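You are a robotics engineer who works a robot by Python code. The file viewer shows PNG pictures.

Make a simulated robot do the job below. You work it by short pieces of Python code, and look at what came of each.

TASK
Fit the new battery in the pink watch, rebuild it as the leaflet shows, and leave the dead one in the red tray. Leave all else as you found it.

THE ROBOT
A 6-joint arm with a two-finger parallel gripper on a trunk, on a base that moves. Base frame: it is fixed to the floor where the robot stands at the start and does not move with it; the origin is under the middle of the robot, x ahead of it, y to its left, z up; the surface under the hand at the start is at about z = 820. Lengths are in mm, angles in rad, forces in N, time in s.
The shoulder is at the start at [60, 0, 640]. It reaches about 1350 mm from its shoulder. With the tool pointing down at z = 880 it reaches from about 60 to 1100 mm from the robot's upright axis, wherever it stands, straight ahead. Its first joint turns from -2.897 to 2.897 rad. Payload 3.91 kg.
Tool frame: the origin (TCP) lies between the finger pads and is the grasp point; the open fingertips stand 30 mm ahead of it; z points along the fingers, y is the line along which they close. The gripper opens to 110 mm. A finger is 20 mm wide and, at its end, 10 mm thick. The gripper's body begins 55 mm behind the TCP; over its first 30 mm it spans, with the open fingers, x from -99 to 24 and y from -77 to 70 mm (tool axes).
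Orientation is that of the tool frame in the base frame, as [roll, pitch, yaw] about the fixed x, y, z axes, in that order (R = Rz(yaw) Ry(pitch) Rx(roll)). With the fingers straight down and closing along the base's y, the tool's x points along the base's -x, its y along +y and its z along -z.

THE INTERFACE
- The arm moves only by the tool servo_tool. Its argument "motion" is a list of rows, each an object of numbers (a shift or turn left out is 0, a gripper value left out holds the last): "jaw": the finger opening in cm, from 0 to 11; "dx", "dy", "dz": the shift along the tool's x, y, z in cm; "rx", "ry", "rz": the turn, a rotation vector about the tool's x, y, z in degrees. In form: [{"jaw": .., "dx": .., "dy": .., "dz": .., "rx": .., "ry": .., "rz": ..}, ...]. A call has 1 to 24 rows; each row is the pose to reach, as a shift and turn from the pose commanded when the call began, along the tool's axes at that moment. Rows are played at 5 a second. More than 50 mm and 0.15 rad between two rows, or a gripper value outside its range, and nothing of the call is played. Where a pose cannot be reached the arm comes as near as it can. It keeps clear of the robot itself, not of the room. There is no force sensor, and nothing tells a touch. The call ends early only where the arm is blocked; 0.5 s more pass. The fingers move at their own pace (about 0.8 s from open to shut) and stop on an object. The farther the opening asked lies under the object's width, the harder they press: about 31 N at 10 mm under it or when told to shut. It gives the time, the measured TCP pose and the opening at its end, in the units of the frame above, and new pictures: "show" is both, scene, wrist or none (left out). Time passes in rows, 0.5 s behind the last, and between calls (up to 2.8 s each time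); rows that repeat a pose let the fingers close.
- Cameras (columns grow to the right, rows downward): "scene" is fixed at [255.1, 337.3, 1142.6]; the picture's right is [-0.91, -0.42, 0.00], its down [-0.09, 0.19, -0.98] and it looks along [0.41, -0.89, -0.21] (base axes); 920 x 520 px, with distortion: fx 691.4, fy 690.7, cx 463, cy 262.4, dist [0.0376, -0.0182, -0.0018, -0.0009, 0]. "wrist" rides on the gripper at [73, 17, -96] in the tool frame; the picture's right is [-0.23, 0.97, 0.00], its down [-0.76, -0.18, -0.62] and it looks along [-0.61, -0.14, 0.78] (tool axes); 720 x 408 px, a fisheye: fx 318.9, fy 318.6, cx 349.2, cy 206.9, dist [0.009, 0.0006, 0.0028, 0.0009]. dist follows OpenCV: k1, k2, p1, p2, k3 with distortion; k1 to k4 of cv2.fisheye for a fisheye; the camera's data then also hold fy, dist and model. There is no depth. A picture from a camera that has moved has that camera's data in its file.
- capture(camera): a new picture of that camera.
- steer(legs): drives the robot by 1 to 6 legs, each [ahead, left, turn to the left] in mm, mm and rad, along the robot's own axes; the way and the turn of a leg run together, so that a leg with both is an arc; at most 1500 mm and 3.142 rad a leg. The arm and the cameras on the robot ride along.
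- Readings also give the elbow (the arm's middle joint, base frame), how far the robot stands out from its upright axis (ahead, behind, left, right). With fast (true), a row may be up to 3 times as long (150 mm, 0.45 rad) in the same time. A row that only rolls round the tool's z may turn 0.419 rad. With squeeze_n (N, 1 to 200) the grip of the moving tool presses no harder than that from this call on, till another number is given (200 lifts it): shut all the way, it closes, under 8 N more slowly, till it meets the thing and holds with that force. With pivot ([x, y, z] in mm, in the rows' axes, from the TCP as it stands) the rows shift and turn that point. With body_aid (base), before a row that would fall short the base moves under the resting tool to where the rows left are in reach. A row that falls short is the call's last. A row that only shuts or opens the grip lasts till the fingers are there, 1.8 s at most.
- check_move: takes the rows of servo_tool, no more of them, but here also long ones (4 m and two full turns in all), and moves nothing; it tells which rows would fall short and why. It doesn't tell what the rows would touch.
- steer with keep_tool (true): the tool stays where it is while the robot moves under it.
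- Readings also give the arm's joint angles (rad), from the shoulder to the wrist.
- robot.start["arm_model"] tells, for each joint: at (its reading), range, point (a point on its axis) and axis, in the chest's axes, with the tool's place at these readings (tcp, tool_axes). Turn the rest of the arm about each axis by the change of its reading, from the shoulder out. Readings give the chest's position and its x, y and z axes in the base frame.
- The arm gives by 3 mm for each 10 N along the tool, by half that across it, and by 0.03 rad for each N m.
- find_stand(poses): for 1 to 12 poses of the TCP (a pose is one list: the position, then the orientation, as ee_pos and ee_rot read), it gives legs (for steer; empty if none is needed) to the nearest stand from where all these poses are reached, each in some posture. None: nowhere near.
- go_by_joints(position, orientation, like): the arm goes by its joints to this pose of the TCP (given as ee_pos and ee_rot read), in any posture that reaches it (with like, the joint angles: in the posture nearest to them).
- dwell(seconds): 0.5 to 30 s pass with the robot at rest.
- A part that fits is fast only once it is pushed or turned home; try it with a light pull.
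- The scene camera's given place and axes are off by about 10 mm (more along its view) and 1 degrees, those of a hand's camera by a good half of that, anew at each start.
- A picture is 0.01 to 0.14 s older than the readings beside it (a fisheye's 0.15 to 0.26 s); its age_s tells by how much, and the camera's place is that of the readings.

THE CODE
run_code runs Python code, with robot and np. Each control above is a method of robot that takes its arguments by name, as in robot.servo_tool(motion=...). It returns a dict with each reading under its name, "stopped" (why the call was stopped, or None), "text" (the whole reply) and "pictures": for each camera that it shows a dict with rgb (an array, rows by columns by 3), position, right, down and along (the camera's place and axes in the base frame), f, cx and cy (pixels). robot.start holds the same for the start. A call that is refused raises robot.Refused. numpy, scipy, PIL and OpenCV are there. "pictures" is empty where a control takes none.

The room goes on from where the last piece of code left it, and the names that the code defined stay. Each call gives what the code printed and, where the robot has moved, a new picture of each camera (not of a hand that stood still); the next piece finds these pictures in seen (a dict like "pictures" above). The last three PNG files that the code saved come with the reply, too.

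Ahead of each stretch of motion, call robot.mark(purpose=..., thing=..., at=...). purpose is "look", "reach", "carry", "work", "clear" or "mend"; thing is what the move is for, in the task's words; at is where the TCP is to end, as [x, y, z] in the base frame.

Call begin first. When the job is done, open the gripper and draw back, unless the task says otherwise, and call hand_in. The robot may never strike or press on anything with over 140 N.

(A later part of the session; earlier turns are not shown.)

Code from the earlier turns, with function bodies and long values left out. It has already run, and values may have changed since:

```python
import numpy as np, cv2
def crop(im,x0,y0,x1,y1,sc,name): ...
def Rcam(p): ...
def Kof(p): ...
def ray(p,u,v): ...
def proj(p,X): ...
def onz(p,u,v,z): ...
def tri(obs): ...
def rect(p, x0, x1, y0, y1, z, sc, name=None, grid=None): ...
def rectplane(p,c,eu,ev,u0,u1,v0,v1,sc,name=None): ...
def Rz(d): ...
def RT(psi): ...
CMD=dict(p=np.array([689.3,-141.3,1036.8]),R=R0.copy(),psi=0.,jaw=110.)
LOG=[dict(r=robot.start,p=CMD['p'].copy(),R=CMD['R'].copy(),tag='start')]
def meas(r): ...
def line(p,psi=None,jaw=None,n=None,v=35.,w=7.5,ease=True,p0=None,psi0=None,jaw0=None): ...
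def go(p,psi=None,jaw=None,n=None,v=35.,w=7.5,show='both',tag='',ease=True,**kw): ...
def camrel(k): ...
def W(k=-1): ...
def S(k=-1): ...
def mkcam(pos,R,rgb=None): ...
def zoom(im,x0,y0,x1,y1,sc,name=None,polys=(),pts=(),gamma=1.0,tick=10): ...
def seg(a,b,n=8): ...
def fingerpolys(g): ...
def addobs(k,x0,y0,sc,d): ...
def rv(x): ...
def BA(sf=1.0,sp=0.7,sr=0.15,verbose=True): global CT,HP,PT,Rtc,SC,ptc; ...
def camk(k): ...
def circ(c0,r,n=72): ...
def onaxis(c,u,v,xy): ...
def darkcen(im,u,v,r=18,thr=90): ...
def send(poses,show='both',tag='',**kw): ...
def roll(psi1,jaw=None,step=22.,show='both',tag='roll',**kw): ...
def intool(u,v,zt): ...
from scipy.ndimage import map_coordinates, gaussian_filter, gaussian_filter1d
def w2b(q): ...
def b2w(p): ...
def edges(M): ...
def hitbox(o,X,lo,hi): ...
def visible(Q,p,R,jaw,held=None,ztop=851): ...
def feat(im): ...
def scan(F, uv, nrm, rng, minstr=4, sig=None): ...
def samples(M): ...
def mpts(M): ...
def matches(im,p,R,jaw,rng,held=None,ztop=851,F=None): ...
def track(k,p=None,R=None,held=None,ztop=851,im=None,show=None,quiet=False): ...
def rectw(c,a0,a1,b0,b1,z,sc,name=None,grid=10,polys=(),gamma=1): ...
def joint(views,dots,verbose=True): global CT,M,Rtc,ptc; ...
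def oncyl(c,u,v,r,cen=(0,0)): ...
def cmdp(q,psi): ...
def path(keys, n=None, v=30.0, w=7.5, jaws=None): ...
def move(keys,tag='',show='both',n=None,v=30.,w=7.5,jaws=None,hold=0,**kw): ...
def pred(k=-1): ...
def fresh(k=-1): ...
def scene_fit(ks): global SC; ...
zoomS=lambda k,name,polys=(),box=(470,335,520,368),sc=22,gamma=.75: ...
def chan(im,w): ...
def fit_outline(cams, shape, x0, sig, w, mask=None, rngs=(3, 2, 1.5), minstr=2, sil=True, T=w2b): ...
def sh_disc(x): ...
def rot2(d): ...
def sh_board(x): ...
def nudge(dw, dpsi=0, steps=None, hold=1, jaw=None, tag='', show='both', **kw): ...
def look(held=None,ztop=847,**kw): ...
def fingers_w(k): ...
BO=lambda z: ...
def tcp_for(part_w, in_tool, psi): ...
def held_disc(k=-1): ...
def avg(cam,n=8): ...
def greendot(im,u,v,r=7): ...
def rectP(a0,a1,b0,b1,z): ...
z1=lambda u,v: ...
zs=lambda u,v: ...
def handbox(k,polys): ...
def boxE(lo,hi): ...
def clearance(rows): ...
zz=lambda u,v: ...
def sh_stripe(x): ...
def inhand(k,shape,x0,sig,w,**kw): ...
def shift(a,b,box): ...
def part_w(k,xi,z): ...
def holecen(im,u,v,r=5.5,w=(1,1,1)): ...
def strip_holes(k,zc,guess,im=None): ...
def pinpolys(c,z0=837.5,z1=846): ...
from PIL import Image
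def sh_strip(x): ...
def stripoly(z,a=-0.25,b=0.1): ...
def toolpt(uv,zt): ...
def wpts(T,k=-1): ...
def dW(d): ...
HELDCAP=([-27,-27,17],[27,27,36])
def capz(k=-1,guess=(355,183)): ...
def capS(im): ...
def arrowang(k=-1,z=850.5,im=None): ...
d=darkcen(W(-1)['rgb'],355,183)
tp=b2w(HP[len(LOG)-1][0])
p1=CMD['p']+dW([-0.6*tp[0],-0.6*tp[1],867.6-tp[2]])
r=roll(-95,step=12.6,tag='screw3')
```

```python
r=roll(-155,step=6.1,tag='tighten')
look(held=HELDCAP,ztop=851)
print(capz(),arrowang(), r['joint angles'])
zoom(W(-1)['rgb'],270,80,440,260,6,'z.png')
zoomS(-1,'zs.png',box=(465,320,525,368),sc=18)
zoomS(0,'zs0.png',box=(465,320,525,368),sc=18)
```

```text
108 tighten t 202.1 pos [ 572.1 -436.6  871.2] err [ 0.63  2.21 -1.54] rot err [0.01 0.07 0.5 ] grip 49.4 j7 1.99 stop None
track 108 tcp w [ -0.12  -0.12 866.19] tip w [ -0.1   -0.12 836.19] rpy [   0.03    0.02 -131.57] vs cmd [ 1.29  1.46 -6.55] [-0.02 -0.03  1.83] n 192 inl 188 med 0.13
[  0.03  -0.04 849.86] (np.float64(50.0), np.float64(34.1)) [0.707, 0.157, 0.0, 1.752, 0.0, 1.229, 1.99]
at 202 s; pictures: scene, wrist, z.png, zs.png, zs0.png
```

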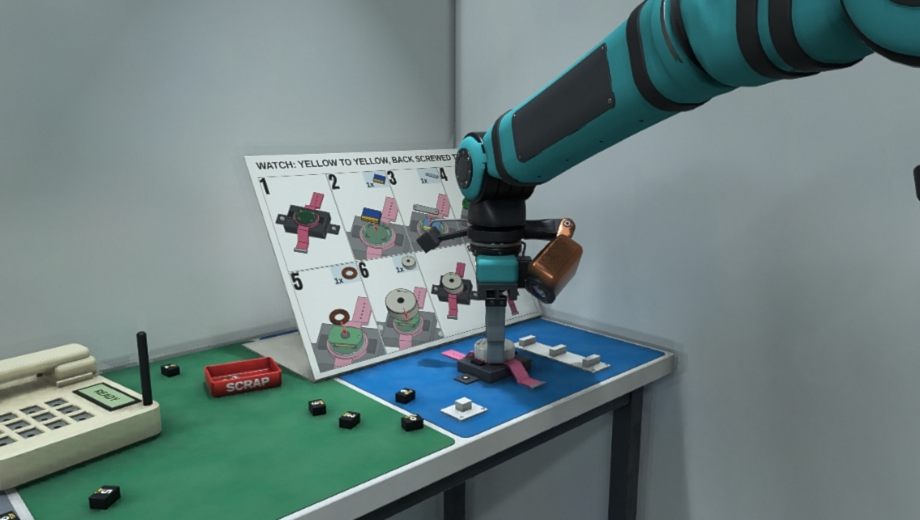

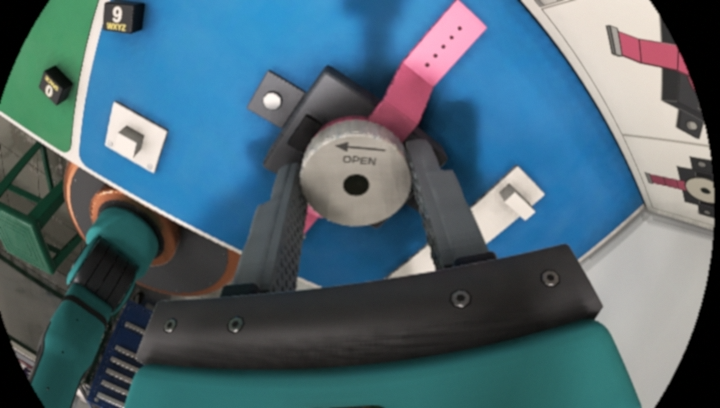

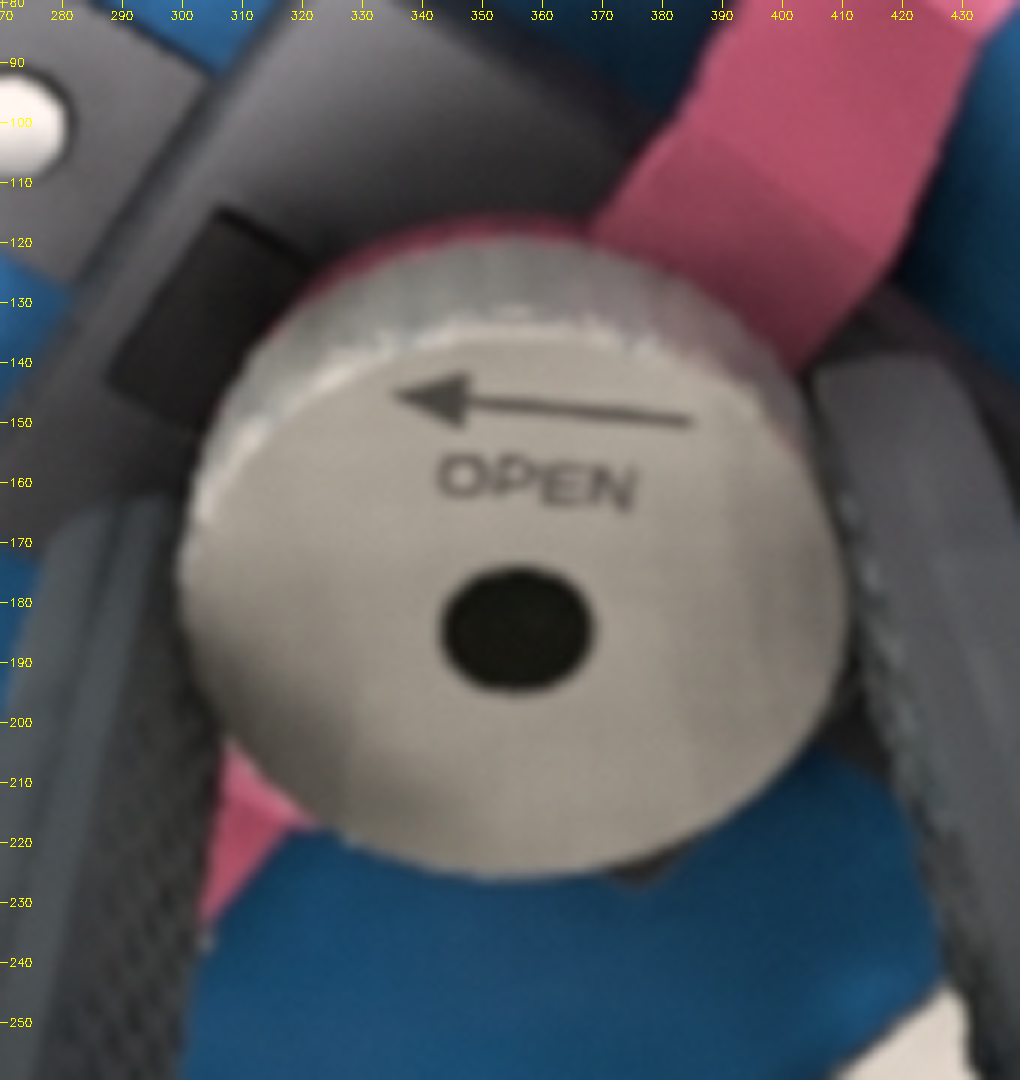

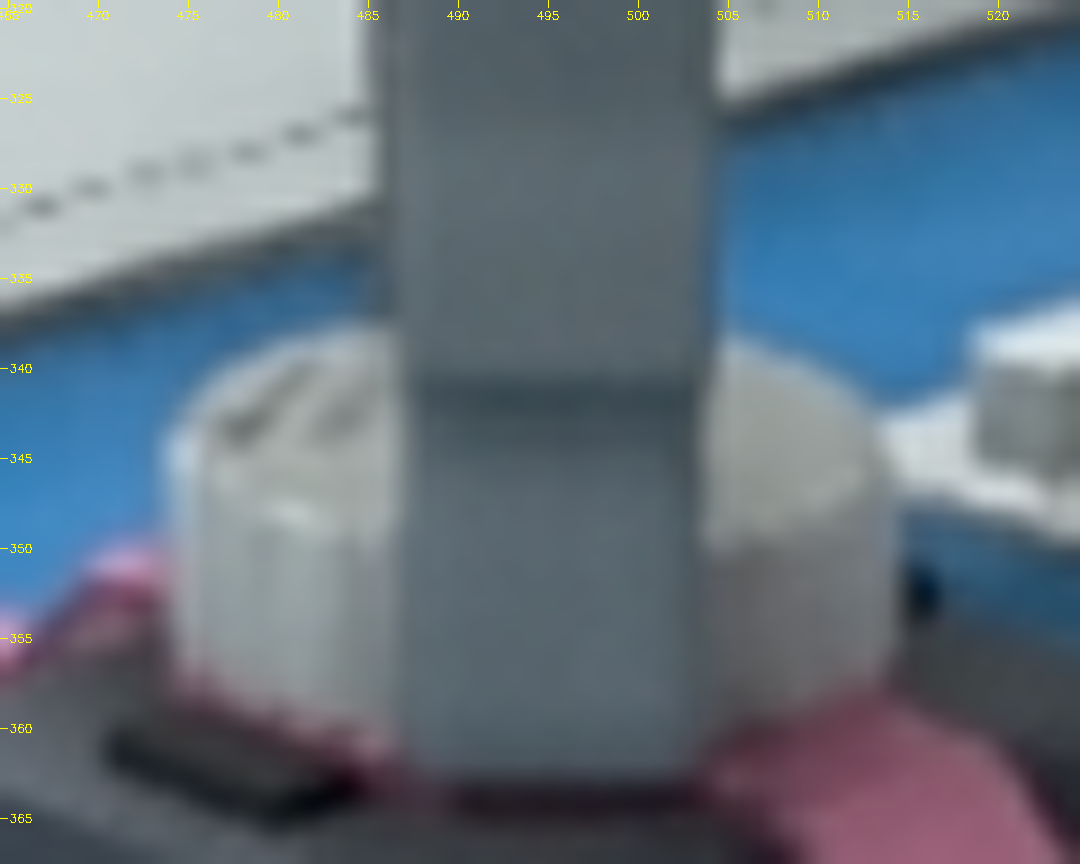

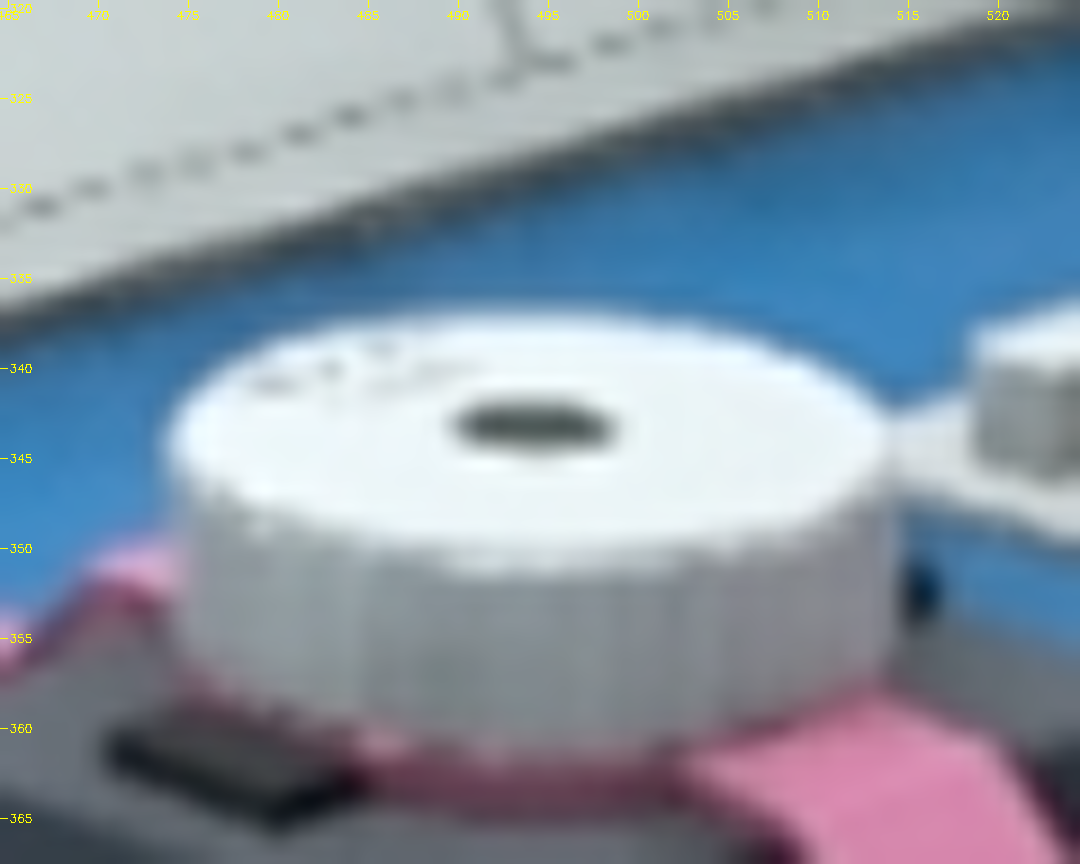

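```python
def polar(k,z,im=None):
    c=camk(k); g=(c['rgb'] if im is None else im).astype(float).mean(2)
    an=np.radians(np.arange(0,360,0.25)); rs=np.arange(9,22.6,0.25)
    A,Rr_=np.meshgrid(an,rs)
    uv=proj(c,w2b(np.c_[(Rr_*np.cos(A)).ravel(),(Rr_*np.sin(A)).ravel(),np.full(A.size,z)]))
    P_=map_coordinates(g,[uv[:,1],uv[:,0]],order=1).reshape(A.shape)
    bg=gaussian_filter(P_,(8,40),mode=('nearest','wrap'))
    return np.clip((bg-P_)/bg-0.03,0,None)
ref=polar(4,capz(4,(356,184))[2])
def ang(k,guess=(355,183)):
    P_=polar(k,capz(k,guess)[2])
    cc=np.fft.ifft(np.fft.fft(P_,axis=1)*np.conj(np.fft.fft(ref,axis=1)),axis=1).real.sum(0)
    return np.argmax(cc)*0.25
for k in (4,5,6,7,21,22,98,99,101,103,105,107,108):
    print(k,LOG[k]['tag'],ang(k), 'hand yaw',round(np.degrees(np.arctan2(-HP[k][1][1,0],-HP[k][1][0,0])),2),'cmd',round(np.degrees(np.arctan2(-LOG[k]['R'][1,0],-LOG[k]['R'][0,0])),2))
sa=avg('scene',8); sim=sa['rgb'] if isinstance(sa,dict) else sa
print(capS(S(0)['rgb']),capS(S(107)['rgb']),capS(S(103)['rgb']),capS(S(101)['rgb']))
```

```text
4 cap down 0.0 hand yaw -159.92 cmd -160.0
5 cap grip 359.75 hand yaw -158.96 cmd -160.0
6 turn1 72.0 hand yaw -71.12 cmd -70.0
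7 turn2 171.75 hand yaw 28.79 cmd 30.0
21 turn8 305.75 hand yaw -112.59 cmd -111.6
22 turn9 21.75 hand yaw -35.95 cmd -35.0
98 back down 30.5 hand yaw -10.1 cmd -10.0
99 screw1 202.0 hand yaw 161.11 cmd 160.0
101 rewind 200.75 hand yaw 119.95 cmd 120.0
103 screw2 241.0 hand yaw 160.74 cmd 160.0
105 rewind 240.5 hand yaw 104.58 cmd 105.0
107 screw3 42.0 hand yaw -93.24 cmd -95.0
108 tighten 30.5 hand yaw -153.17 cmd -155.0
[494.2  342.68] [494.26 343.16] [494.45 342.94] [494.22 342.33]
at 202 s; pictures: none, as the robot has not moved
```

```python
robot.mark(purpose="work",thing="the back",at=[float(x) for x in w2b(np.array([0,0,866.2]))])
r=nudge([0,0,2.6],steps=2,hold=2,tag='back pull')
look(held=HELDCAP,ztop=851)
print(capz(),ang(len(LOG)-1))
```

```text
109 back pull t 203.0 pos [ 572.  -436.6  871.2] err [ 0.53  2.21 -4.14] rot err [0.01 0.07 0.32] grip 49.5 j7 1.991 stop None
track 109 tcp w [ -0.16  -0.27 866.14] tip w [ -0.14  -0.2  836.14] rpy [  -0.06    0.12 -133.19] vs cmd [ 1.2   1.33 -9.2 ] [ 0.11 -0.08  0.21] n 191 inl 185 med 0.12
[  0.04  -0.06 849.88] 30.5
at 203 s; pictures: scene, wrist
```

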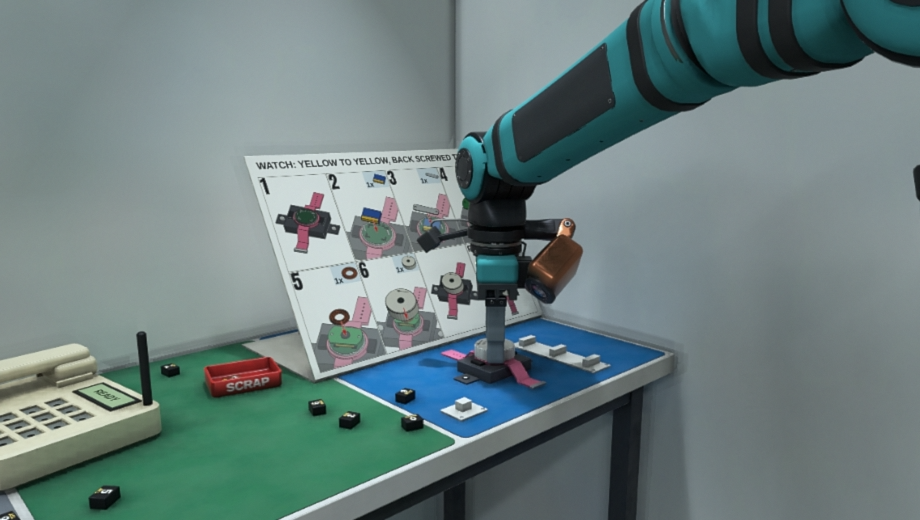

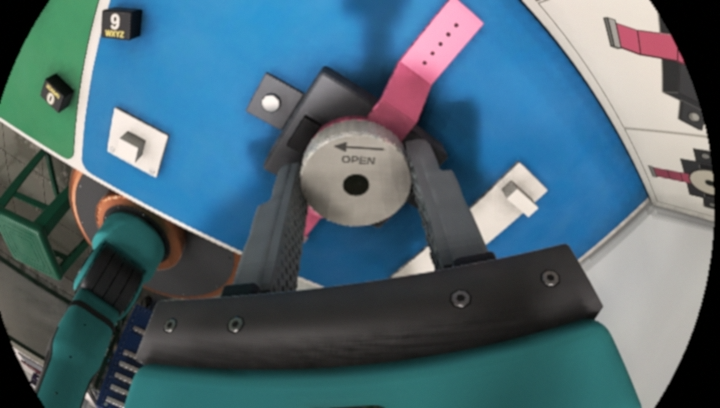

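```python
END=[-45,10,985]
robot.mark(purpose="clear",thing="the pink watch",at=[float(x) for x in w2b(np.array(END,float))])
r=send([(CMD['p'],CMD['R'],72)],tag='back release',show='none')
assert r['grip_width']>66
r=move([([0,0,892],-155.),([-12,3,935],-155.),(END,-155.)],v=[14,30,30],tag='draw back',hold=2)
print(r['text'][:900])
sa=avg('scene',8); sim=sa['rgb'] if isinstance(sa,dict) else sa
a_=S(0)['rgb'][280:470,170:700]; b_=np.clip(sim,0,255).astype(np.uint8)[280:470,170:700]
Image.fromarray(np.vstack([a_,b_])).resize((530*3,380*3),Image.LANCZOS).save('cmp.png')
zoom(sim,465,320,525,368,18,'zs2.png',gamma=0.75)
for k in range(44,54): print(k,LOG[k]['tag'])
```

```text
110 back release t 203.6 pos [ 572.2 -437.9  874.1] err [ 0.73  0.91 -1.24] rot err [ 0.11 -0.01  0.21] grip 72.5 j7 1.991 stop None
111 draw back t 205.3 pos [ 535.5 -410.2  991.6] err [ 2.    2.01 -0.1 ] rot err [ 0.05 -0.04  0.21] grip 72.5 j7 1.988 stop None
time: 205.3
ee_pos: [535.5, -410.2, 991.6]
ee_rot: [3.142, -0.001, 0.44]
grip_width: 72.5
joint angles: [0.714, 0.051, 0.0, 1.662, 0.002, 1.426, 1.988]
elbow: [120.9, -50.8, 1232.3]
joints allow a turn about the tool's z of: [0.873, -4.887]
robot x, y, heading: [-0.4, -2.2, 0.002]
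stands out: [633.0, 305.0, 305.0, 473.0]
chest position: [60.5, 0.5, 640.3]
chest axes: [[1.0, 0.0, -0.0026], [0.0, 1.0, 0.0014], [0.0026, -0.0014, 1.0]]
44 dead down
45 dead trim
46 dead grip
47 dead regrip
48 dead grip
49 dead up
50 dead to tray
51 dead in tray
52 dead release
53 to new
at 205 s; pictures: scene, wrist, cmp.png, zs2.png
```

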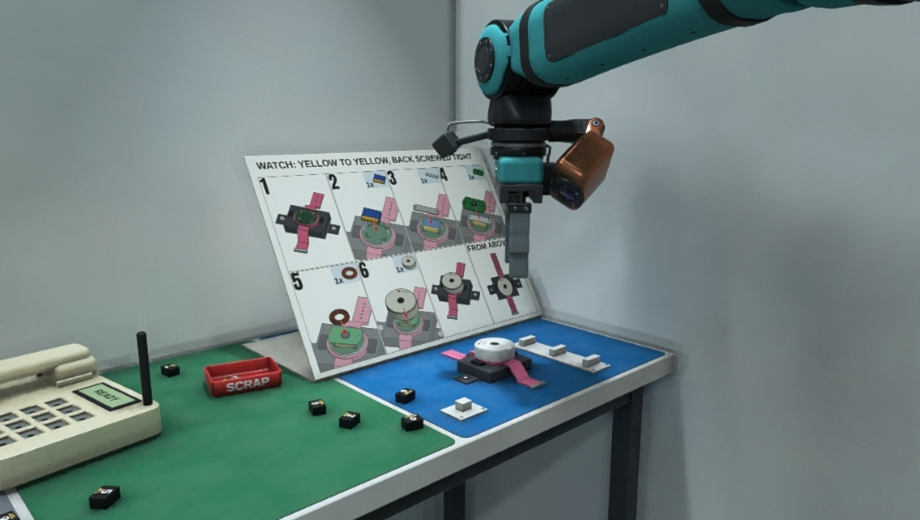

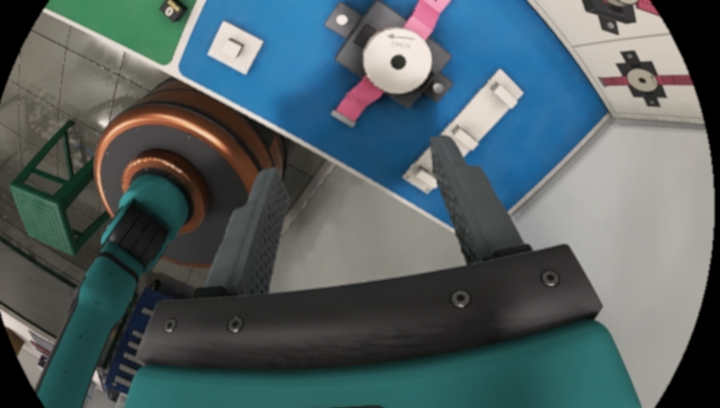

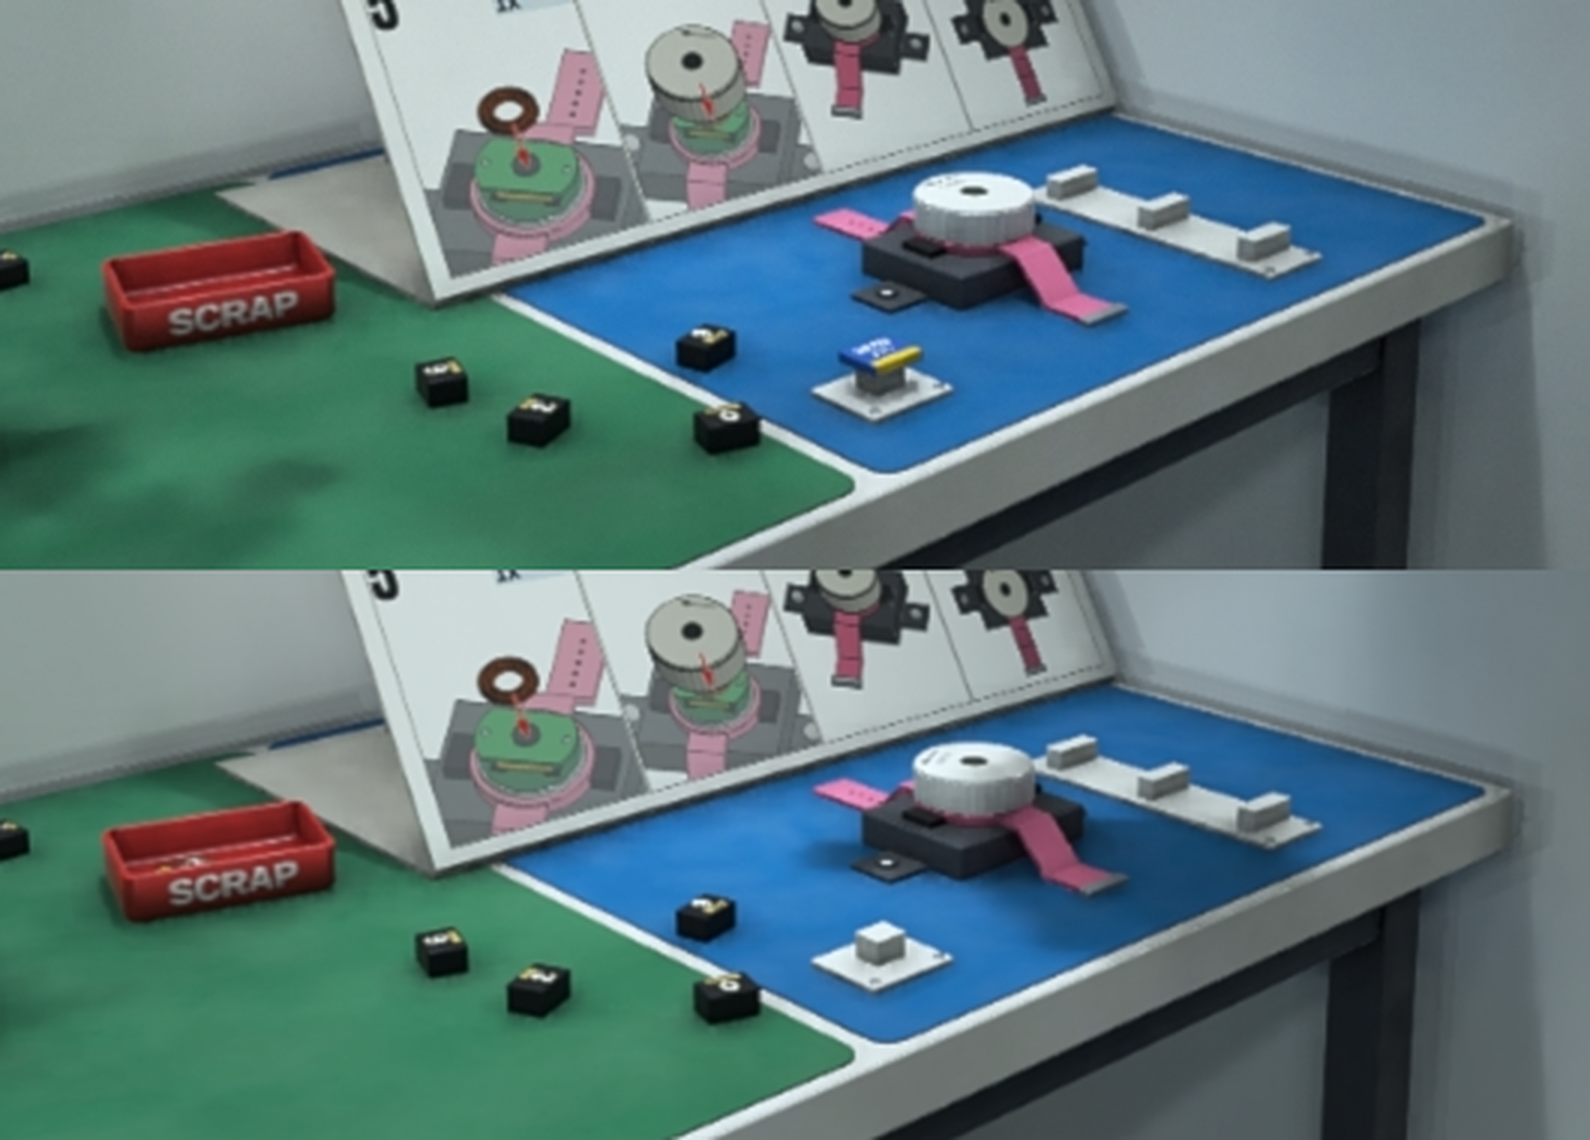

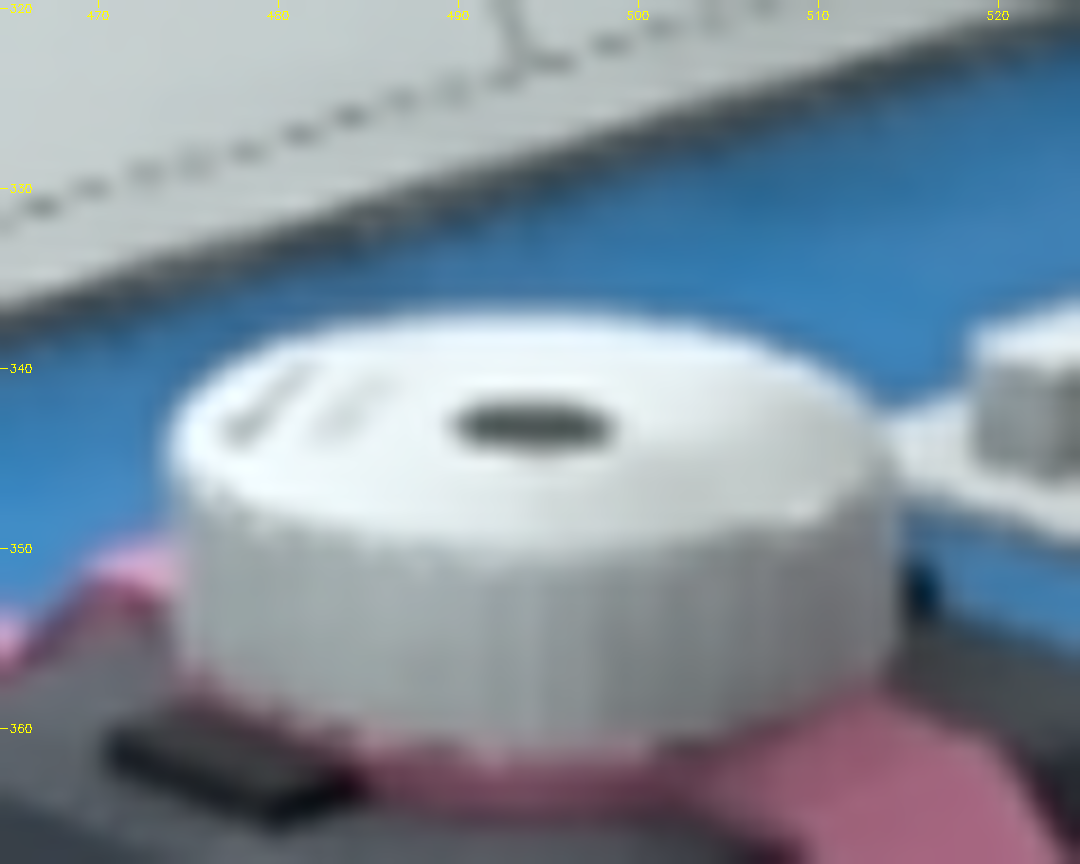

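Request:
hand_in()

```text
Handed in.
```

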